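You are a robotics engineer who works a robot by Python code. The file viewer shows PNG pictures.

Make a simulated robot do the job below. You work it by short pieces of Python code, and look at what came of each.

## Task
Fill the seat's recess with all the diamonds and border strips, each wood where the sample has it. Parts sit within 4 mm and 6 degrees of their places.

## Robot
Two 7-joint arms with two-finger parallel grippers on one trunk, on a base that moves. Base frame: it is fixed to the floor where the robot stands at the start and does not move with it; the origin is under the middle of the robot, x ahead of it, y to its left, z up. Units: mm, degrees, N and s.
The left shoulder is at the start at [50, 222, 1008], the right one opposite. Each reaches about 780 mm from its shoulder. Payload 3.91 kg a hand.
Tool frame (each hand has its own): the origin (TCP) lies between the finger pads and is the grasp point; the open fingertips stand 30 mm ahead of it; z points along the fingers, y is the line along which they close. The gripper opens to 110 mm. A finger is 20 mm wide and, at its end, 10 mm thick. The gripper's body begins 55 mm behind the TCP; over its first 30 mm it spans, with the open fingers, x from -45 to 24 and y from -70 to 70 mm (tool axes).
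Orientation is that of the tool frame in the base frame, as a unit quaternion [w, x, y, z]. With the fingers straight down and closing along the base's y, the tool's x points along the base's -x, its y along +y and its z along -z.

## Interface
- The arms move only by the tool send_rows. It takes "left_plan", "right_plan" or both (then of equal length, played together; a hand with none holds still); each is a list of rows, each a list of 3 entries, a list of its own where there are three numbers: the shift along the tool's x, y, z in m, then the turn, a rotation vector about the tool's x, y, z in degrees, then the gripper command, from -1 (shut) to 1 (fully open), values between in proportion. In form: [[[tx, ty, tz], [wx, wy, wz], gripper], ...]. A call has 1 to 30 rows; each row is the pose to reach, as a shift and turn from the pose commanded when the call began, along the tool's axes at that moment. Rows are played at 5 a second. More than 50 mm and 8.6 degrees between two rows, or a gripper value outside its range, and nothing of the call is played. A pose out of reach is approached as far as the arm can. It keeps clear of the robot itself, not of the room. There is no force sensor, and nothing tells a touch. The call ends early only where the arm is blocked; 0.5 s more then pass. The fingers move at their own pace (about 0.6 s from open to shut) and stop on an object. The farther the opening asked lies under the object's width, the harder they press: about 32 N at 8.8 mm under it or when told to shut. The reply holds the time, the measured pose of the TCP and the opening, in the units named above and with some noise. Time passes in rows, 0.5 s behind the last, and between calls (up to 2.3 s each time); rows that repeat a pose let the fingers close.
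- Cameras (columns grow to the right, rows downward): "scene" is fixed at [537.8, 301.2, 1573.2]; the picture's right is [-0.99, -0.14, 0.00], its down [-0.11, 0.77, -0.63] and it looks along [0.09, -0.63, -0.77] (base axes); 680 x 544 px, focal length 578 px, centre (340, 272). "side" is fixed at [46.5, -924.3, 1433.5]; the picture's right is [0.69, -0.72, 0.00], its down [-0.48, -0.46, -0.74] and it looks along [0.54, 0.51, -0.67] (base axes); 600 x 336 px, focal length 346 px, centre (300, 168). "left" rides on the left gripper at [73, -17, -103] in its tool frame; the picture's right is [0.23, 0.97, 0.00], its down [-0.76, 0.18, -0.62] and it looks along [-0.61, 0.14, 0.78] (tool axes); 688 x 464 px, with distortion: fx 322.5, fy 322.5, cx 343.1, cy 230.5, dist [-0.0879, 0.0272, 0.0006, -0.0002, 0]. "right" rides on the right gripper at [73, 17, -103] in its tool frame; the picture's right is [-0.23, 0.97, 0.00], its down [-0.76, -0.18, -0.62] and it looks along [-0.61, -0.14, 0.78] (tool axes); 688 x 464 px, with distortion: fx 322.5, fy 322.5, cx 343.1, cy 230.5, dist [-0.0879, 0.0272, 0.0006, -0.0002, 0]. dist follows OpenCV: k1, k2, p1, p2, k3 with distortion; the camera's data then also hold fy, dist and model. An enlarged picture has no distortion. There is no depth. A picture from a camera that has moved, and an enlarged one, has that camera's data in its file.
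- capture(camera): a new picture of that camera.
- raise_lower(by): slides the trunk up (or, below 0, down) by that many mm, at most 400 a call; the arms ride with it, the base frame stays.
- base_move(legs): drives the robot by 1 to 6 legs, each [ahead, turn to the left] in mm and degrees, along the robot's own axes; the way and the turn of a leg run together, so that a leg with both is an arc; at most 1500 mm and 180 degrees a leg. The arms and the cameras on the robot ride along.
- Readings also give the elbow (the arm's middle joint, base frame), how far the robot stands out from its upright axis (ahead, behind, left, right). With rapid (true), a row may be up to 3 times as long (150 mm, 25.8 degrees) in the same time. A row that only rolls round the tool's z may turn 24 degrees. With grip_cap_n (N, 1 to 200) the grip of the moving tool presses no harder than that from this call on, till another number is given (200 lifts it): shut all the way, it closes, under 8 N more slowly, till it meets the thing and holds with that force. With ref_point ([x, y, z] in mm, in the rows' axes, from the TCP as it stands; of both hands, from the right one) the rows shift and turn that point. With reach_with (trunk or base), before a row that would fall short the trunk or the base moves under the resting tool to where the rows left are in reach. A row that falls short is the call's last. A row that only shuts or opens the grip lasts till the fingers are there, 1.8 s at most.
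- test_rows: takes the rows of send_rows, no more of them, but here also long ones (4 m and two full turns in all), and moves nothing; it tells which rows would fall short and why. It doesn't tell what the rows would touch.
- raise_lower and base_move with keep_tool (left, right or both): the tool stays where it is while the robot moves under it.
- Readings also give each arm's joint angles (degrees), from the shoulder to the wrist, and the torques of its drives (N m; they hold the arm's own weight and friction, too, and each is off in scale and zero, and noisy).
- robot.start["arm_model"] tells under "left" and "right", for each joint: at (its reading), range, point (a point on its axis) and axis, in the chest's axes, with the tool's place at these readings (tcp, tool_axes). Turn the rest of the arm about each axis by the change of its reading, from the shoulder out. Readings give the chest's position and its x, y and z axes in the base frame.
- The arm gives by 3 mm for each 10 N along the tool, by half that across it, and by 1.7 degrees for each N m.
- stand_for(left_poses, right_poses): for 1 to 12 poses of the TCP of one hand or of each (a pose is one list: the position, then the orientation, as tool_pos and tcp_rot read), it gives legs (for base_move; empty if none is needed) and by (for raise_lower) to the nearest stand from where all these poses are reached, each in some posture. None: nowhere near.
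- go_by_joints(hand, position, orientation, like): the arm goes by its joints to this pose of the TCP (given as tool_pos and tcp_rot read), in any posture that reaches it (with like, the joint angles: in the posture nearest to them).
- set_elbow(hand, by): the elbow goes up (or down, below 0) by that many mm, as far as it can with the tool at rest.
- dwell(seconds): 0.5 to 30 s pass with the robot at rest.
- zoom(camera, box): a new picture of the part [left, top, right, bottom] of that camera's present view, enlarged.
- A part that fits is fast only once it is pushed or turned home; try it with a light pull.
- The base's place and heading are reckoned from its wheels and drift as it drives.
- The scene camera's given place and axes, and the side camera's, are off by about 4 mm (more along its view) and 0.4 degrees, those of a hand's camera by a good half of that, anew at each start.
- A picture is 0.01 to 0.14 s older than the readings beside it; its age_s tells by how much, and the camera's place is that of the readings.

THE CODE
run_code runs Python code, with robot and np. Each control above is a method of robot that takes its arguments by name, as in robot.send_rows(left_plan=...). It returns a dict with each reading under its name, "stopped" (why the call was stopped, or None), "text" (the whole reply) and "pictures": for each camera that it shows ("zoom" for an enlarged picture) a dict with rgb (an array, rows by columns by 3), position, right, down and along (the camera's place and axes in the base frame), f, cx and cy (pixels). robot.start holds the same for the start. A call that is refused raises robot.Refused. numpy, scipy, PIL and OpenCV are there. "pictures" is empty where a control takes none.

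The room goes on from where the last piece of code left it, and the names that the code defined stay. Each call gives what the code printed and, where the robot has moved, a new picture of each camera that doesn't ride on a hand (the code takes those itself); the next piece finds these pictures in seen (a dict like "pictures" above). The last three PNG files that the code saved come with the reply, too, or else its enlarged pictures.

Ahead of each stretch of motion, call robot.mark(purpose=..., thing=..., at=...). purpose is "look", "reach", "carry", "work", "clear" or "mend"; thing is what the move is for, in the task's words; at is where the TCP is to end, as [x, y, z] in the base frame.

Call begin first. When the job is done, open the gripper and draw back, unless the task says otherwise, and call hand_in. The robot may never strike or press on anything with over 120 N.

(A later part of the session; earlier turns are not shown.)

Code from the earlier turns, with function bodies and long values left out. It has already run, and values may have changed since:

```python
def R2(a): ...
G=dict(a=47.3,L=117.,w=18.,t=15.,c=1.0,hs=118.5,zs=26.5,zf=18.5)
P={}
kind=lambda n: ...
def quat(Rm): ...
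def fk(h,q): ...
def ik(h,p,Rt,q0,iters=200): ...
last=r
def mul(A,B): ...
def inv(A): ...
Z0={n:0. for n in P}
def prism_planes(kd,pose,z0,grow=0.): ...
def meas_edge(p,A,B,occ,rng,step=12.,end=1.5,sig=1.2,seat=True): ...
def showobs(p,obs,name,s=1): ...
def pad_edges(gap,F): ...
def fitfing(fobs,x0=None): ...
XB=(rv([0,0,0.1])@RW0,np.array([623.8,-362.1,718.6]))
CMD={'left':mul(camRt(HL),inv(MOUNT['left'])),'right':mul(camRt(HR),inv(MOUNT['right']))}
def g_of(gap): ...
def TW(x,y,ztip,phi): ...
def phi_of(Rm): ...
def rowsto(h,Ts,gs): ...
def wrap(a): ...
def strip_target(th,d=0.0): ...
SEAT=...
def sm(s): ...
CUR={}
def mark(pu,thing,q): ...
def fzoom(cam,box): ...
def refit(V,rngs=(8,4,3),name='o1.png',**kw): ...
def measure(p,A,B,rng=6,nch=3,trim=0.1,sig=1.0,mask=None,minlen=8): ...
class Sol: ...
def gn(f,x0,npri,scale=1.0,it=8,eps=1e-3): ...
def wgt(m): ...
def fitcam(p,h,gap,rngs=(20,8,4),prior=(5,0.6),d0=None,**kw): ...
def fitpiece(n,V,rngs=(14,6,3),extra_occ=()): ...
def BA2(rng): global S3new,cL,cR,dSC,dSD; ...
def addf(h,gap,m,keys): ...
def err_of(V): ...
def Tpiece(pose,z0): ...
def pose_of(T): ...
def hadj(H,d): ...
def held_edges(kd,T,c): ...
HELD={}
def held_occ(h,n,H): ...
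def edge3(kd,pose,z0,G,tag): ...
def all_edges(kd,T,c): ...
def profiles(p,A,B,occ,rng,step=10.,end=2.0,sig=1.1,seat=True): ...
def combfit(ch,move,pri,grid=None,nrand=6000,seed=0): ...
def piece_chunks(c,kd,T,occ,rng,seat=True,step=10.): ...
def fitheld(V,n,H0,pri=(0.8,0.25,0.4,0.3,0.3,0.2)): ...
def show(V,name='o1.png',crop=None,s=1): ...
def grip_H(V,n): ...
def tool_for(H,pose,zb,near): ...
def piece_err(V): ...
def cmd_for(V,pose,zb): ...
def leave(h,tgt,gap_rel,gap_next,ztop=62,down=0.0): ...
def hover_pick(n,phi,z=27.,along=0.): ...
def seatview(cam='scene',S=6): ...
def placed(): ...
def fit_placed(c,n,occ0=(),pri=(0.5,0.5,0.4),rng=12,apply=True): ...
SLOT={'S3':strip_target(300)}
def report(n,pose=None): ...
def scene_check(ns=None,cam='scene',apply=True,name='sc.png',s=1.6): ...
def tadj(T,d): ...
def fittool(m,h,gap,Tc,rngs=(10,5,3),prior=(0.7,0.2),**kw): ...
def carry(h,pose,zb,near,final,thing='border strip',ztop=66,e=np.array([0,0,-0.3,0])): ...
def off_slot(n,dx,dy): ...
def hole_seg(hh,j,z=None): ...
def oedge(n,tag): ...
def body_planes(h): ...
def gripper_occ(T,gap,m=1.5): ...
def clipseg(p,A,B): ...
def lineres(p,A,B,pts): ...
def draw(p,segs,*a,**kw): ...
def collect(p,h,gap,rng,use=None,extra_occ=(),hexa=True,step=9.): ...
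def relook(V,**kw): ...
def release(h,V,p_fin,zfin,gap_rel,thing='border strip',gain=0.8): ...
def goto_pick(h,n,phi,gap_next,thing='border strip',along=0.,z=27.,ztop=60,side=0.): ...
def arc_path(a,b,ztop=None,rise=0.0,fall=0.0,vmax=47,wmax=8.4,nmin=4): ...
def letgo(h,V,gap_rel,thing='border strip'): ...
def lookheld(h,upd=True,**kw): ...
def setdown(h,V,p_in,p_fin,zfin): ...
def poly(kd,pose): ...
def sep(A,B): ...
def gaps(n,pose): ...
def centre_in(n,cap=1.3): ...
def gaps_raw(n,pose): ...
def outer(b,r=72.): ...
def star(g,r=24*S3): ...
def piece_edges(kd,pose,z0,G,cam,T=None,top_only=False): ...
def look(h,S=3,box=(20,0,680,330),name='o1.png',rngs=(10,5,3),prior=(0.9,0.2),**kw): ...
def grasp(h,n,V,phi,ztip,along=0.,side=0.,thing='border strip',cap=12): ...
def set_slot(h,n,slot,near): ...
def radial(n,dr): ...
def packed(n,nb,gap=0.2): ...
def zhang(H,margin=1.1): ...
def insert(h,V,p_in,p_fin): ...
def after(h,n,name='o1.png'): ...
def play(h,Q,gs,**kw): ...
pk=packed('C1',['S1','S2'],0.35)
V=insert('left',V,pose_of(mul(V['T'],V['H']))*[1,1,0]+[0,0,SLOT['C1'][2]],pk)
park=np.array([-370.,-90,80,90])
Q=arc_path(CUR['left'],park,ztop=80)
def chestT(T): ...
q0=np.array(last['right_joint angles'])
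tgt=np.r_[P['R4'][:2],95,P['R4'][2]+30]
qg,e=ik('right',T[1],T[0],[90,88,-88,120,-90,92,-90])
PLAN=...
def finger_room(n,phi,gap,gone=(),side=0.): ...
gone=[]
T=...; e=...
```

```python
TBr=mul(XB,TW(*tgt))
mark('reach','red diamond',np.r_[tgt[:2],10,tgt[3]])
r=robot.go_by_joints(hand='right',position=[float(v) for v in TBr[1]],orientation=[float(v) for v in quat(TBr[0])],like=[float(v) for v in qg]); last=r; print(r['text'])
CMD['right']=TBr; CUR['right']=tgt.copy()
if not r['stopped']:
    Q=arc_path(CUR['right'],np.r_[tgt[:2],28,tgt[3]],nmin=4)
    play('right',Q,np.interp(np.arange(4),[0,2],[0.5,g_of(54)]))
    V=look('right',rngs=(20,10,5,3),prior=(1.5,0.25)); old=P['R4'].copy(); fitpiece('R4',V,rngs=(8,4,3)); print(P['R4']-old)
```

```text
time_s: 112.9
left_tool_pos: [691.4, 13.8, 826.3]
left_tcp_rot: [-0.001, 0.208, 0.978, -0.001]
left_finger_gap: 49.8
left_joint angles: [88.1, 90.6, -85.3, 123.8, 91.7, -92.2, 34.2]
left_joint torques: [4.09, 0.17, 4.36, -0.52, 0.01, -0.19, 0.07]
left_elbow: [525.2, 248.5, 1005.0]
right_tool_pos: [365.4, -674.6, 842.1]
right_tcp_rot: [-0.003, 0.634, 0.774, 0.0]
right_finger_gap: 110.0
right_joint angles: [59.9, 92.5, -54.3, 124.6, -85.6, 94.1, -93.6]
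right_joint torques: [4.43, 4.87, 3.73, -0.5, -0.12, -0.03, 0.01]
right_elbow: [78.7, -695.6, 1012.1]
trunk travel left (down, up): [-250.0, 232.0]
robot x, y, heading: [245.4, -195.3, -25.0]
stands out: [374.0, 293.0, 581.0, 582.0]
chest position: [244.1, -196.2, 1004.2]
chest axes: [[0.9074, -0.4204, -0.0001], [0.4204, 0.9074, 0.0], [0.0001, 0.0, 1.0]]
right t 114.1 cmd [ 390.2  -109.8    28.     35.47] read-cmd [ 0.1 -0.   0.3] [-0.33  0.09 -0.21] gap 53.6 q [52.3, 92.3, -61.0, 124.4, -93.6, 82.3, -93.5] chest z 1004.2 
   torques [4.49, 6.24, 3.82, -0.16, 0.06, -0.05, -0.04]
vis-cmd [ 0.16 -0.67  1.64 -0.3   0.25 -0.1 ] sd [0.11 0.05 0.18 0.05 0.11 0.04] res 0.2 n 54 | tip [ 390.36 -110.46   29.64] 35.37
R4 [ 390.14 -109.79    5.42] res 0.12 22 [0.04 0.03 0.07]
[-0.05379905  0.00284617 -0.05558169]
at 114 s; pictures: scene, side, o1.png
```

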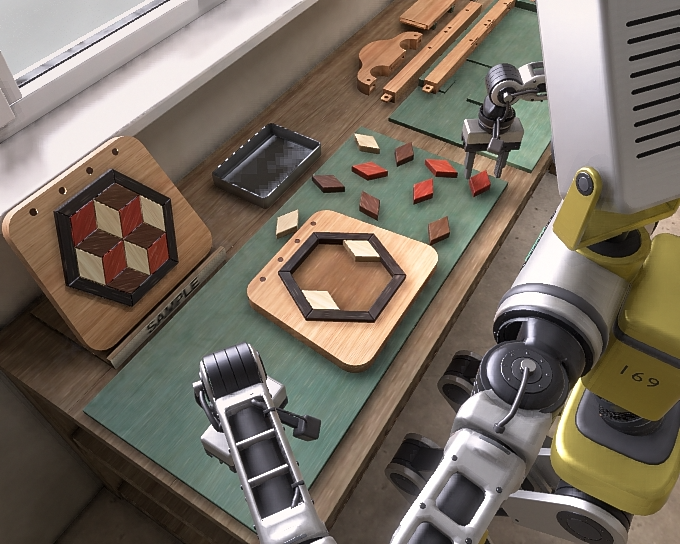

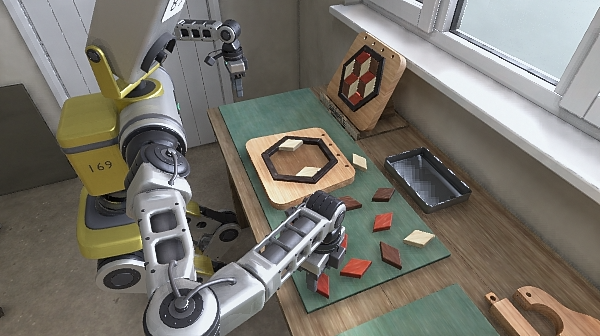

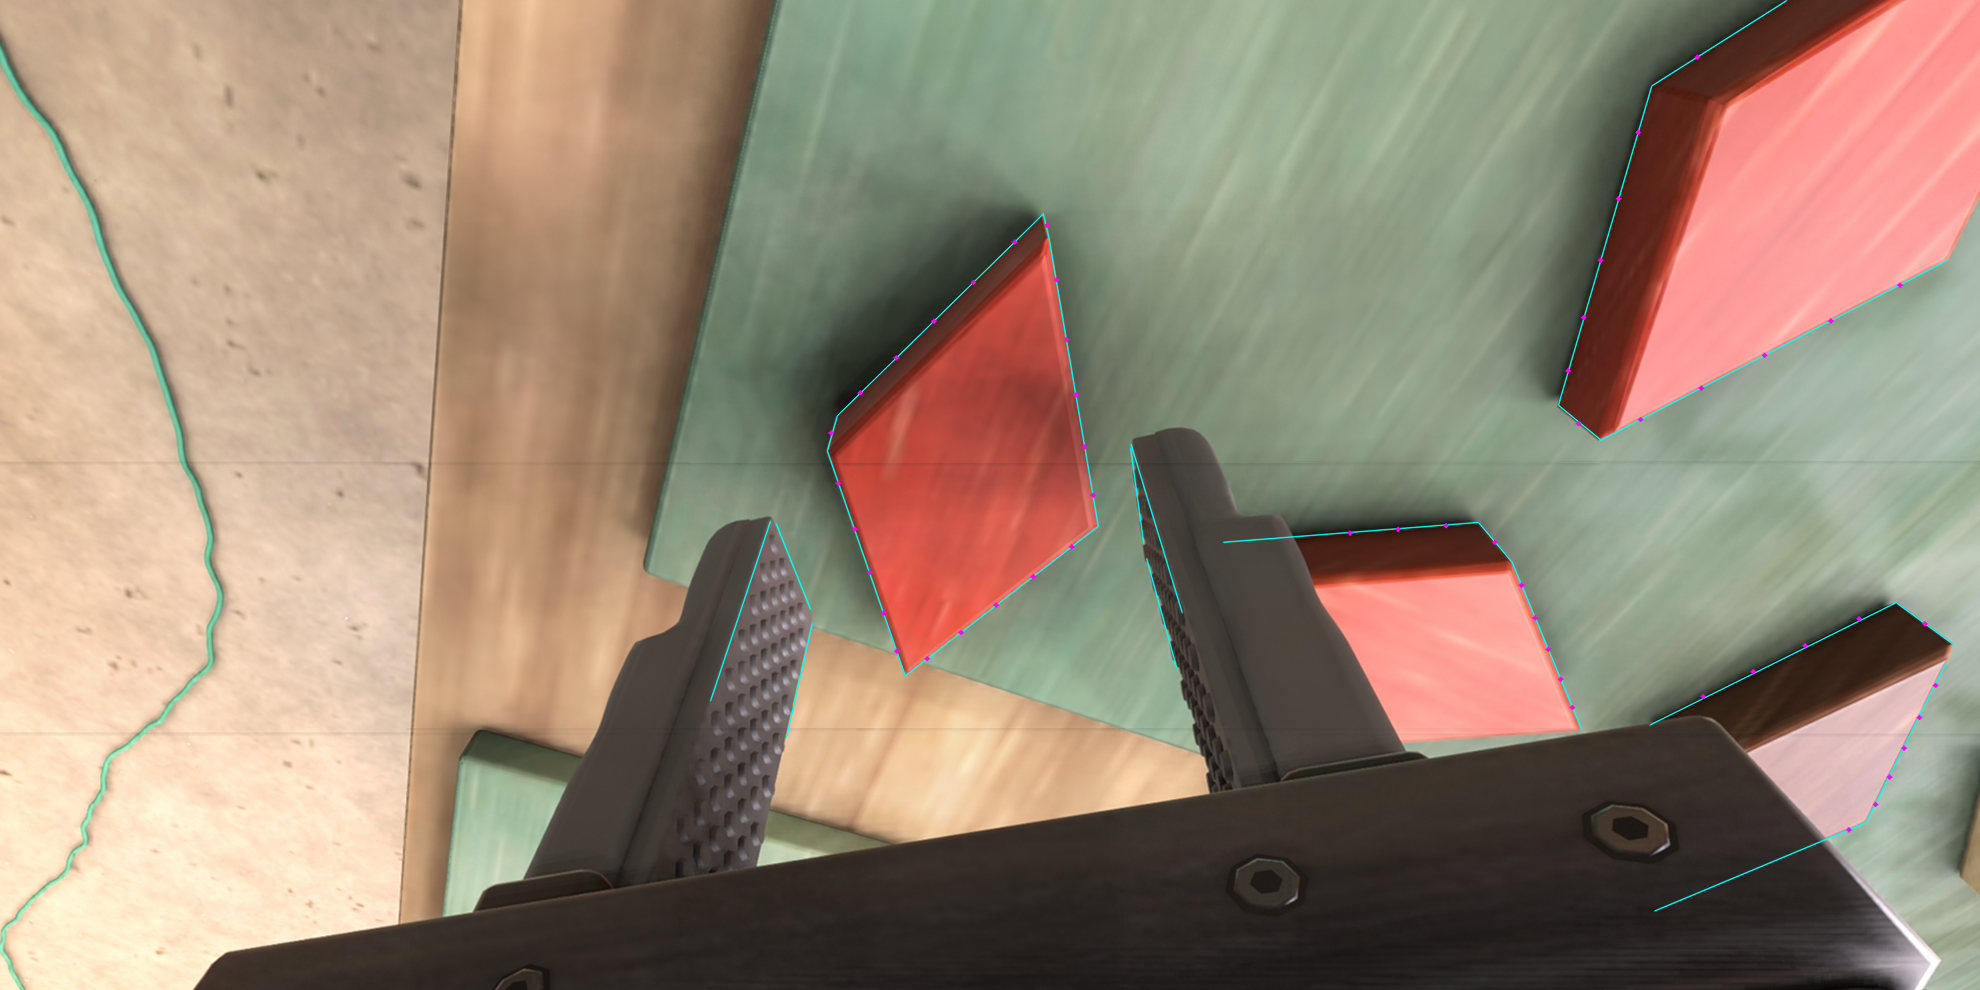

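```python
WOOD={'R':'red diamond','B':'brown diamond','C':'pale diamond'}
def carry(h,pose,zb,near,final,thing='border strip',ztop=66,e=np.array([0,0,-0.3,0])):
    n,H=HELD[h]; q=tool_for(H,pose,zb,near)-e
    Q=arc_path(CUR[h],q,ztop=ztop); t=robot.test_rows(**{h+'_plan':rowsto(h,[TW(*x) for x in Q],[-1]*len(Q))})['text']; print(len(Q),'rows;',t)
    assert 'every row' in t
    mark('carry',thing,tool_for(H,final[0],final[1],near)); play(h,Q,-1)
    return lookheld(h,rngs=(16,8,4,3))
ER=np.array([0.1,-0.4,1.0,0])
n='R4'; V=grasp('right',n,V,P[n][2]+30,10.0,thing=WOOD[n[0]])
set_slot('right',n,outer(120),60); print(gaps(n,SLOT[n]))
V=carry('right',radial(n,-0.4),37.8,60,(SLOT[n],25),thing=WOOD[n[0]],e=ER)
print(gaps(n,pose_of(mul(V['T'],V['H']))),last['right_elbow']); pk=packed(n,['S4','S2'],0.35)
```

```text
right t 116.7 cmd [ 389.98 -109.13    8.36   35.52] read-cmd [-0.4  1.2  1.2] [-0.3   0.2  -0.18] gap 40.4 q [50.2, 91.3, -62.7, 123.5, -96.0, 79.3, -93.4] chest z 1004.2 
   torques [4.62, 5.7, 3.99, -0.11, -0.18, -0.03, -0.07]
vis-cmd [-0.7  -0.09  1.09  0.07  0.03 -0.35] sd [0.2  0.28 0.42 0.09 0.15 0.1 ] res 0.3 n 24 | tip [ 389.28 -109.22    9.45] 35.17
held d [ 0.38  0.16 -0.2  -0.27 -0.5  -0.03] sd [0.07 0.04 0.16 0.16 0.15 0.06] (47, 57, 0.52) | in W [ 388.93 -109.18    5.2 ] z -0.35 tilt [-0.22 -0.58]
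H [ 0.26  0.22 39.8 ]
slot [-36.    62.35  30.  ] hand 60.0
{'C1': 1.29, 'S2': 0.92, 'S4': 0.78}
16 rows; every row is in reach
right t 120.2 cmd [-35.58  62.53  46.6   59.97] read-cmd [ 0.8  0.2 -0.9] [ 0.12  0.11 -0.08] gap 40.4 q [81.3, 1.5, -80.7, 69.8, -101.4, 95.4, -83.8] chest z 1003.5 
   torques [13.11, -0.65, 3.97, 0.97, -0.17, -0.01, 0.02]
vis-cmd [ 0.28 -0.47  0.62  0.09  0.2  -0.01] sd [0.04 0.07 0.06 0.06 0.03 0.02] res 0.25 n 64 | tip [-35.3   62.05  47.21] 59.96
held d [ 0.02 -0.03  0.01 -0.08 -0.35  0.02] sd [0.03 0.03 0.05 0.15 0.14 0.06] (53, 60, 0.24) | in W [-35.62  62.    29.97] z 37.41 tilt [ 0.09 -1.01]
R4 off slot: world (0.38, -0.35) local (0.15, -0.50) turn -0.03 z 37.41
{'C1': 1.45, 'S2': 1.43, 'S4': 1.15} [467.4, -531.7, 963.1]
packed R4 off slot: world (-0.41, 0.43) local (-0.14, 0.58) turn 0.00 {'C1': 1.16, 'S2': 0.35, 'S4': 0.35}
at 120 s; pictures: scene, side, o2.png, o1.png
```

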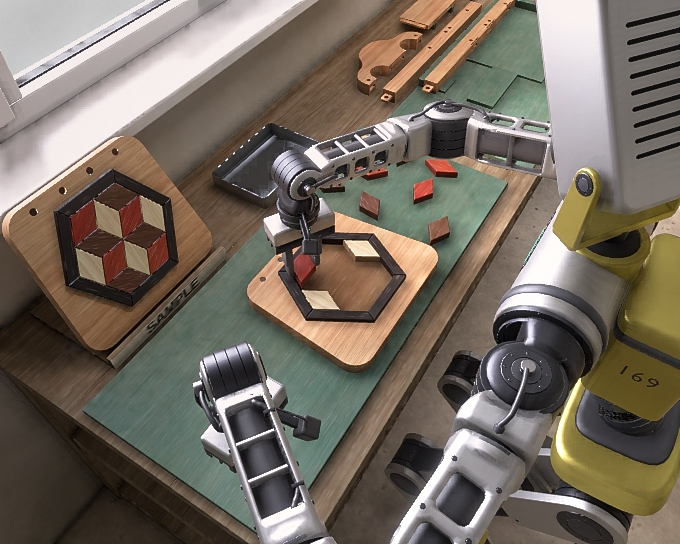

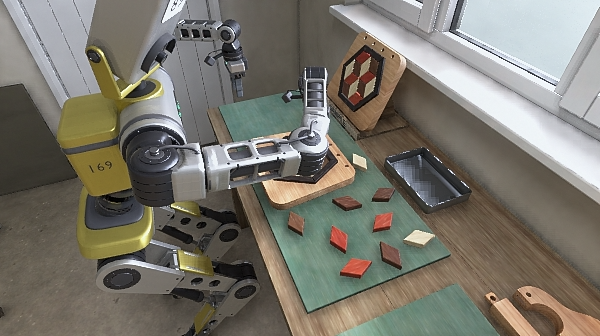

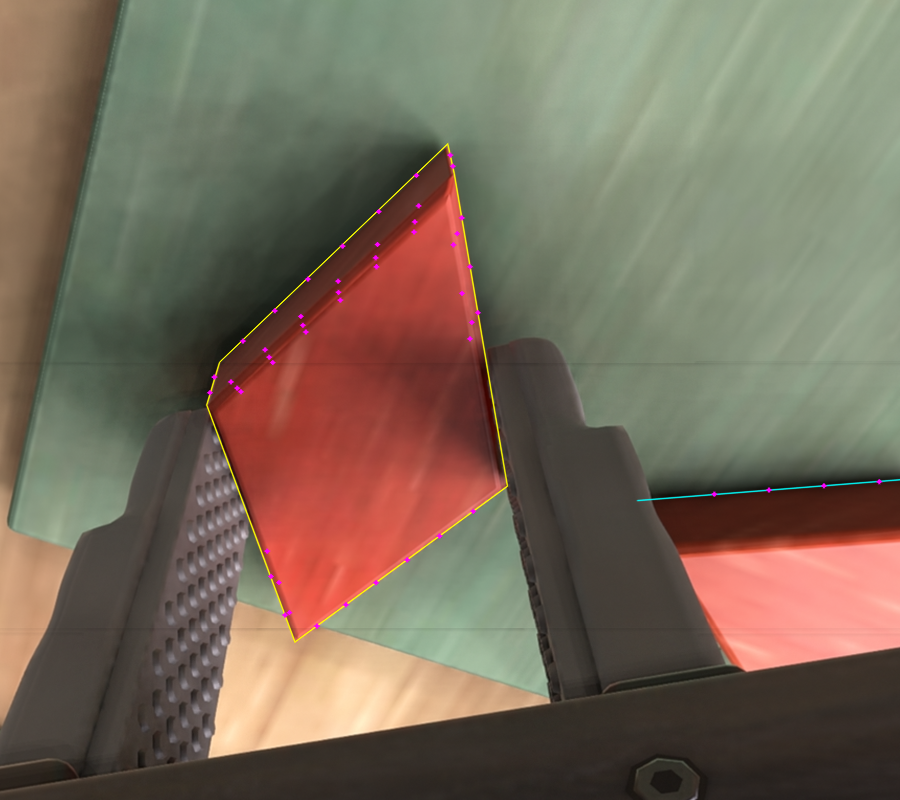

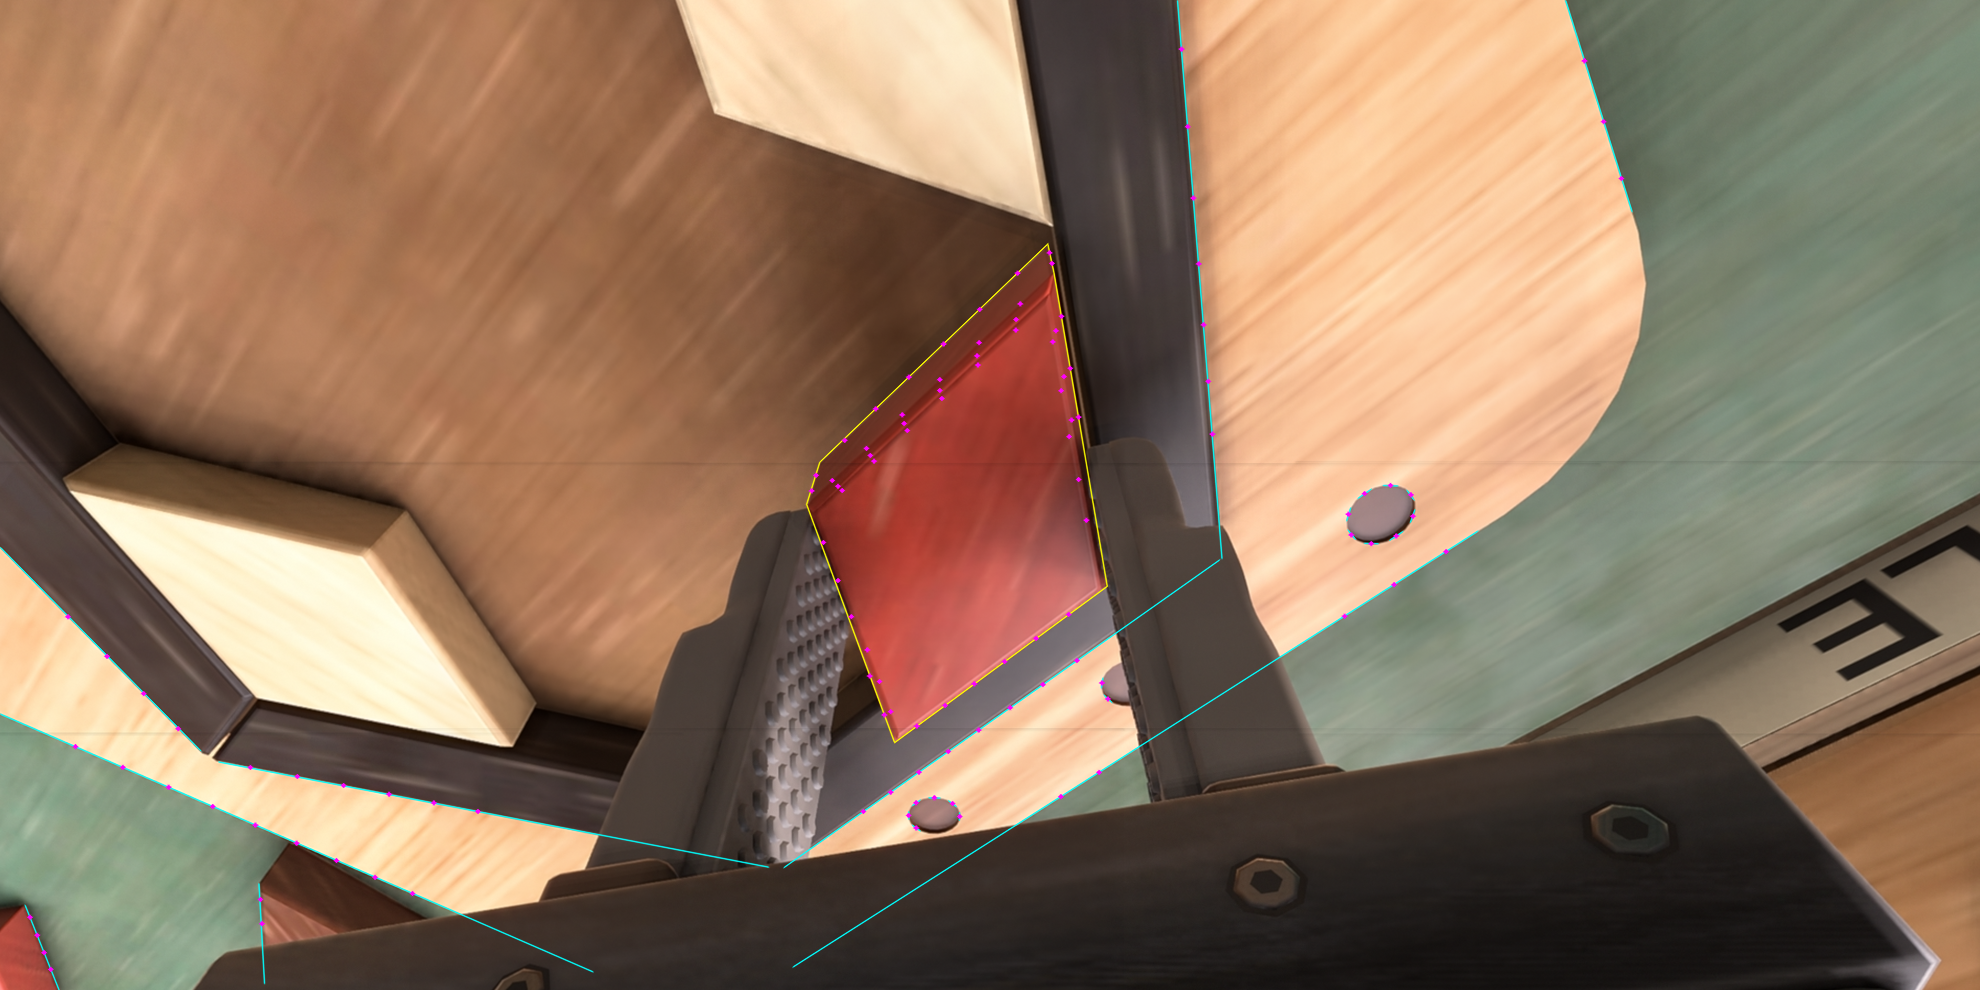

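```python
V['H']=HELD['right'][1]
V=insert('right',V,SLOT[n],pk)
```

```text
right t 121.5 cmd [-36.36  63.38  34.38  59.99] read-cmd [ 1.2 -0.9  0.6] [ 0.11 -0.01 -0.09] gap 40.4 q [80.3, 1.4, -81.4, 69.2, -102.1, 94.2, -84.2] chest z 1003.5 
   torques [12.74, -0.92, 3.74, 0.69, -0.18, -0.07, 0.0]
vis-cmd [ 0.75 -0.48  1.48  0.01  0.2  -0.05] sd [0.05 0.08 0.06 0.09 0.05 0.03] res 0.3 n 44 | tip [-35.62  62.9   35.87] 59.93
held d [-0.01 -0.08  0.01 -0.07 -0.33 -0.01] sd [0.04 0.03 0.05 0.15 0.14 0.06] (51, 59, 0.35) | in W [-35.88  62.82  29.97] z 26.06 tilt [ 0.09 -0.9 ]
R4 off slot: world (0.02, 0.43) local (0.23, 0.36) turn -0.04 z 26.07
{'C1': 1.53, 'S2': 0.73, 'S4': 0.38} tips above parts 1.97
at 121 s; pictures: scene, side, o1.png
```

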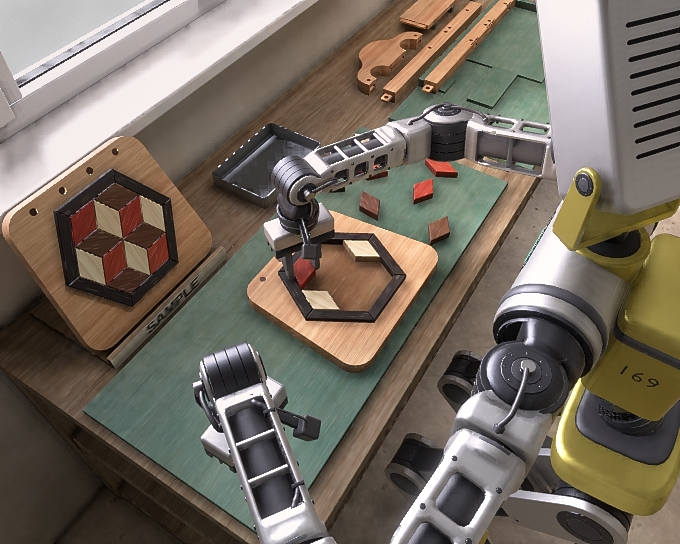

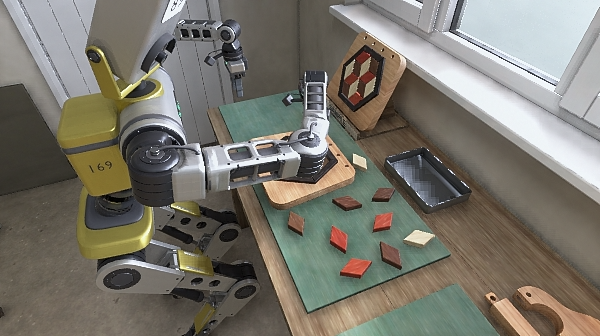

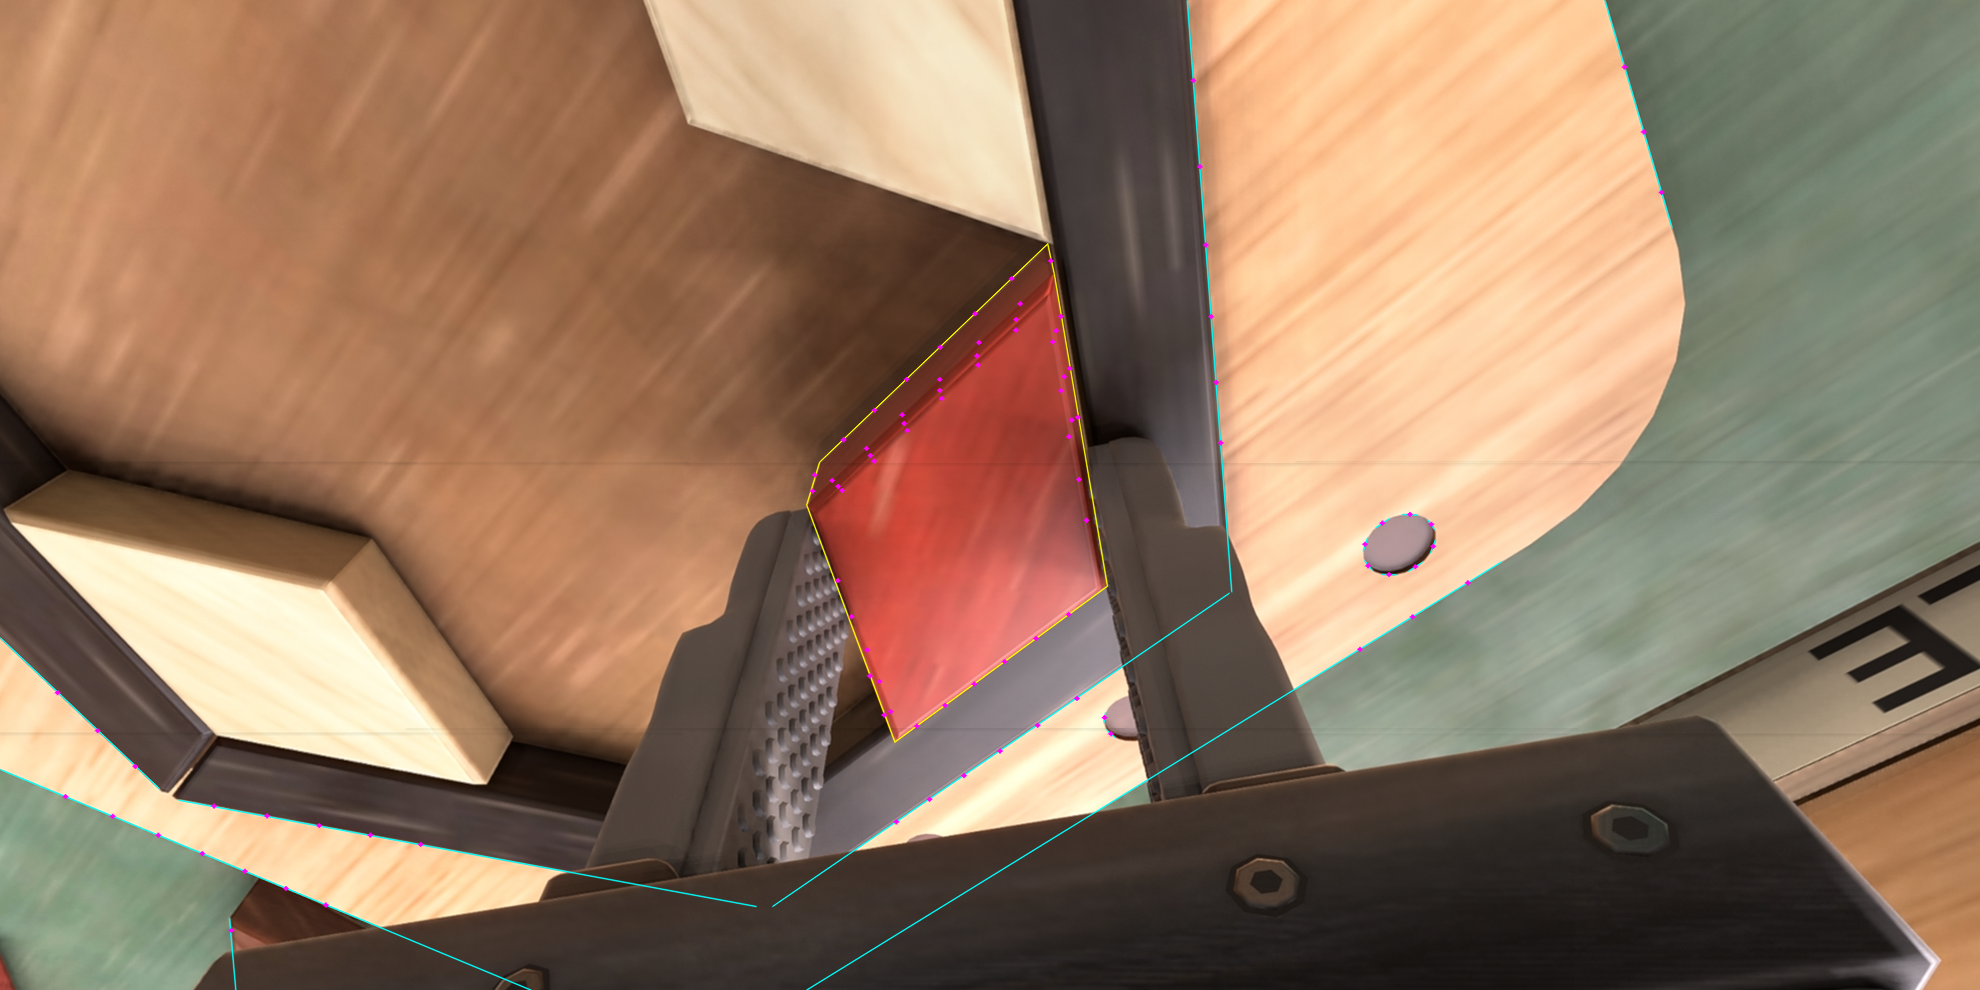

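```python
def dcheck(cam='scene',apply=True):
    c=seatview(cam); pts=[]
    occ=[prism_planes(kind(k_),P[k_],Z0[k_],0.7) for k_ in P if Z0[k_] is not None]; rs=[]
    for t in [('O',k_) for k_ in SEAT]:
        a,b=oedge(None,t); m=meas_edge(c,a,b,occ,4)
        if len(m): rs.append((t[1],round(float(np.median(lineres(c,a,b,m))),1)))
    print('seat edges px',rs)
    for n in placed():
        ap_=apply and kind(n)=='D'; o=fit_placed(c,n,apply=ap_,pri=(0.6,0.6,0.6))
        if o:
            if kind(n)=='D' or abs(o[0][1])+abs(o[0][0])>0.5: print(report(n,P[n] if ap_ else P[n]+o[0]),'| d',o[0].round(2),o[3])
            pts.append(o[2])
    draw(c,[edge3(kind(n),P[n],Z0[n],G,('s',i)) for n in placed() for i in range(4)],'sc.png',s=1.5); return c
release('right',V,pk,zhang(V['H']),50,thing=WOOD[n[0]],gain=0.7)
n='B4'; V=goto_pick('right',n,P[n][2]+30,54,thing=WOOD[n[0]],z=26)
c=dcheck()
```

```text
right t 122.3 cmd [-36.69  63.38  33.78  60.01] read-cmd [ 0.7  1.1 -0.1] [ 0.12  0.11 -0.12] gap 49.9 q [80.2, 1.4, -81.5, 69.2, -102.2, 94.1, -84.2] chest z 1003.5 
   torques [12.85, -0.63, 3.91, 0.67, -0.08, 0.0, 0.0]
right t 125.3 cmd [215.61 -95.97  26.    31.62] read-cmd [ 1.4 -0.  -0.4] [-0.25 -0.04 -0.02] gap 53.6 q [69.0, 60.4, -75.7, 131.9, -100.3, 93.8, -52.7] chest z 1003.5 
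   torques [7.31, 2.64, 3.35, 0.48, -0.18, -0.08, -0.01]
vis-cmd [ 1.06  0.14  0.36 -0.11 -0.04  0.04] sd [0.04 0.05 0.19 0.07 0.1  0.02] res 0.37 n 56 | tip [216.67 -95.83  26.36] 31.66
B4 [215.51 -95.97   1.69] res 0.31 21 [0.05 0.03 0.07]
moved by [-0.09  0.    0.07]
seat edges px [('back', -0.0), ('front', -0.3), ('L', -0.1), ('R', -0.1)]
C1 off slot: world (-0.42, 0.54) local (0.54, 0.42) turn 0.06 | d [ 0.04 -0.07 -0.18] (37, 42, 0.52)
C2 off slot: world (-0.47, 0.40) local (0.40, 0.47) turn 0.81 | d [-0.03 -0.04 -0.04] (60, 62, 0.76)
R4 off slot: world (0.34, 0.69) local (0.64, 0.43) turn -0.08 | d [ 0.62  0.26 -0.06] (56, 65, 0.59)
S2 off slot: world (0.97, -0.60) local (-0.03, -1.14) turn 0.06 | d [ 0.72 -1.05  0.16] (71, 84, 0.75)
at 125 s; pictures: scene, side, o1.png, sc.png
```

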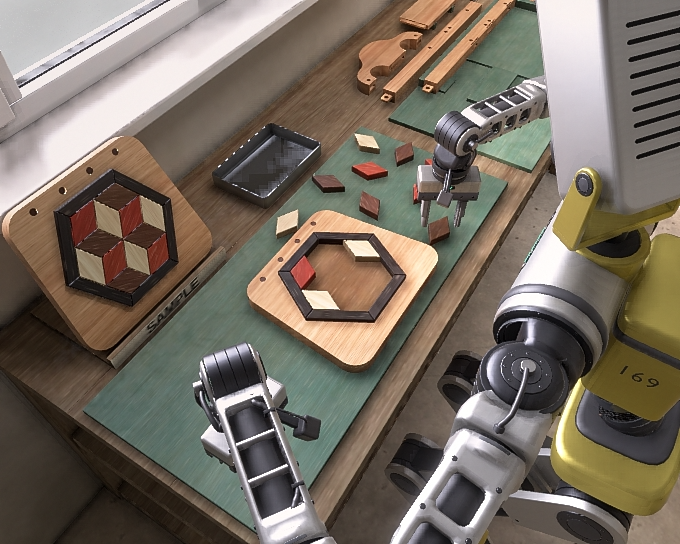

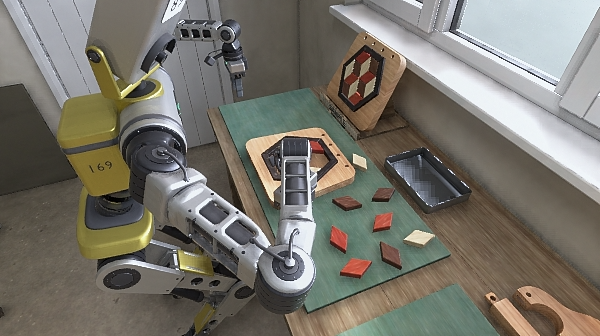

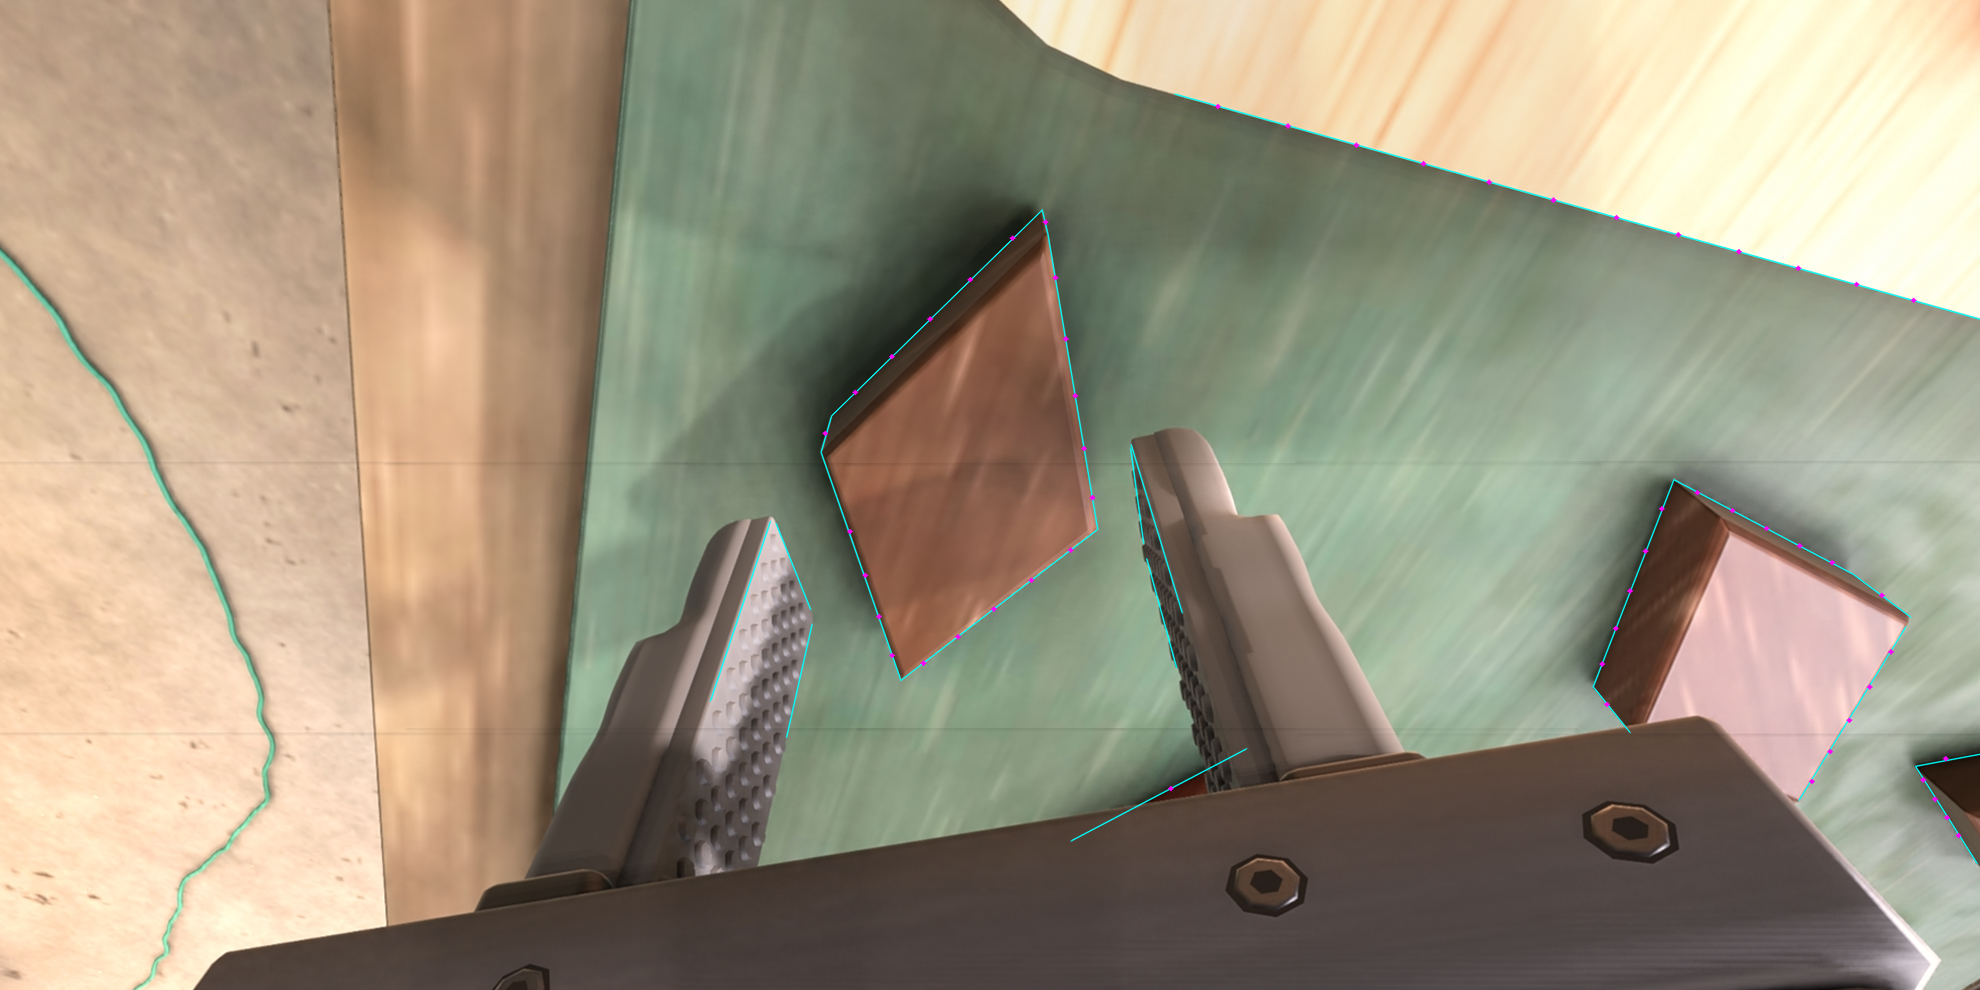

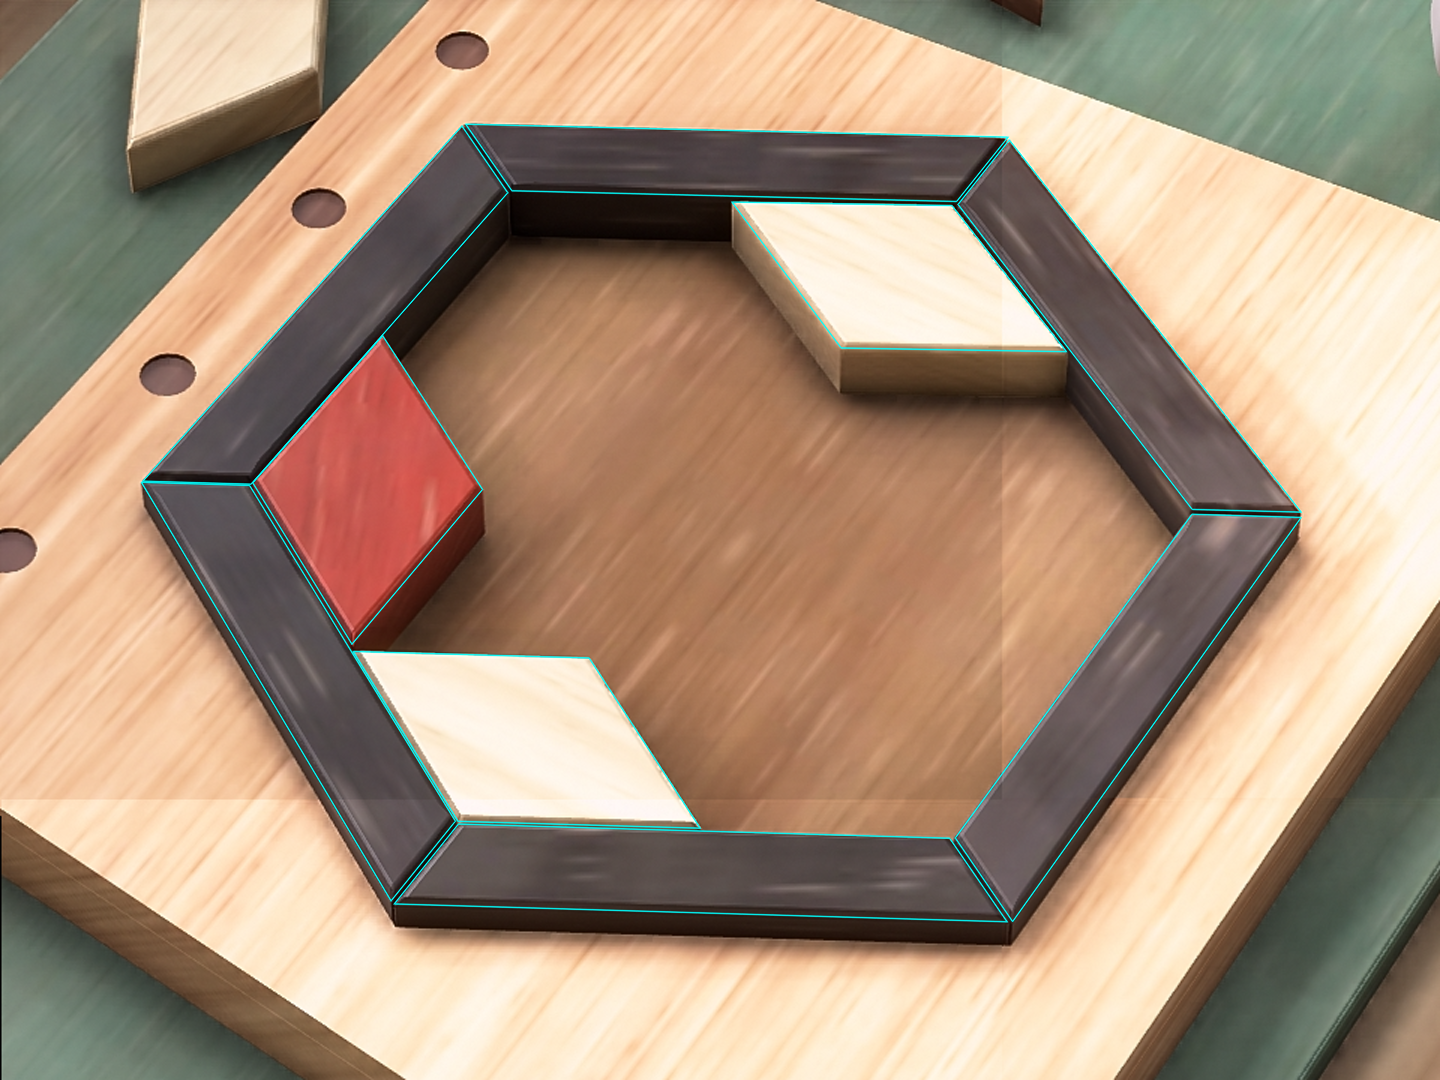

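```python
ER=np.array([0.5,-0.3,1.0,0])
V=grasp('right',n,V,P[n][2]+30,10.0,thing=WOOD[n[0]])
set_slot('right',n,outer(240),0); print(gaps(n,SLOT[n]))
V=carry('right',radial(n,-0.4),37.8,0,(SLOT[n],25),thing=WOOD[n[0]],e=ER)
print(gaps(n,pose_of(mul(V['T'],V['H']))),last['right_elbow']); pk=packed(n,['S1','S5'],0.35)
```

```text
right t 127.7 cmd [214.46 -96.11   9.64  31.65] read-cmd [-0.5 -1.1 -1. ] [-0.25 -0.04 -0.05] gap 40.5 q [66.9, 59.9, -77.2, 131.4, -103.3, 92.2, -52.5] chest z 1003.5 
   torques [7.63, 1.85, 3.55, 0.91, -0.09, 0.05, -0.02]
vis-cmd [-0.13 -0.11 -0.28 -0.15 -0.03 -0.04] sd [0.09 0.36 0.53 0.14 0.17 0.04] res 0.19 n 22 | tip [214.33 -96.22   9.36] 31.61
held d [-1.2   0.14 -0.44 -0.17 -0.18  0.17] sd [0.07 0.03 0.15 0.16 0.14 0.06] (48, 58, 0.44) | in W [215.3  -95.45   1.44] z -0.2 tilt [-0.1  -0.08]
H [-1.24  0.17 39.56]
slot [-36.   -62.35 -30.  ] hand 0.2
{'C1': 1.65, 'S1': 0.73, 'S5': 0.77}
12 rows; every row is in reach
right t 130.7 cmd [-37.54 -61.89  46.36   0.17] read-cmd [-0.2  0.2 -0.6] [-0.12 -0.19  0.06] gap 40.5 q [78.7, 7.2, -82.3, 100.6, -99.9, 98.2, 0.9] chest z 1003.3 
   torques [11.66, -0.59, 4.33, 0.21, -0.02, 0.11, -0.04]
vis-cmd [ 0.23  0.04 -0.01  0.17 -0.1   0.12] sd [0.13 0.15 0.15 0.09 0.08 0.04] res 0.12 n 36 | tip [-37.31 -61.85  46.35] 0.29
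held d [-0.01 -0.14  0.02 -0.07  0.01  0.12] sd [0.04 0.03 0.05 0.16 0.15 0.05] (49, 59, 0.53) | in W [-36.04 -61.76 -30.  ] z 36.78 tilt [-0.26 -0.41]
B4 off slot: world (-0.04, 0.59) local (-0.33, 0.49) turn -0.00 z 36.78
{'C1': 1.32, 'S1': 0.98, 'S5': 1.36} [453.8, -555.7, 947.9]
packed B4 off slot: world (-0.19, -0.42) local (0.04, -0.46) turn 0.00 {'C1': 2.01, 'S1': 0.35, 'S5': 0.35}
at 131 s; pictures: scene, side, o2.png, o1.png
```

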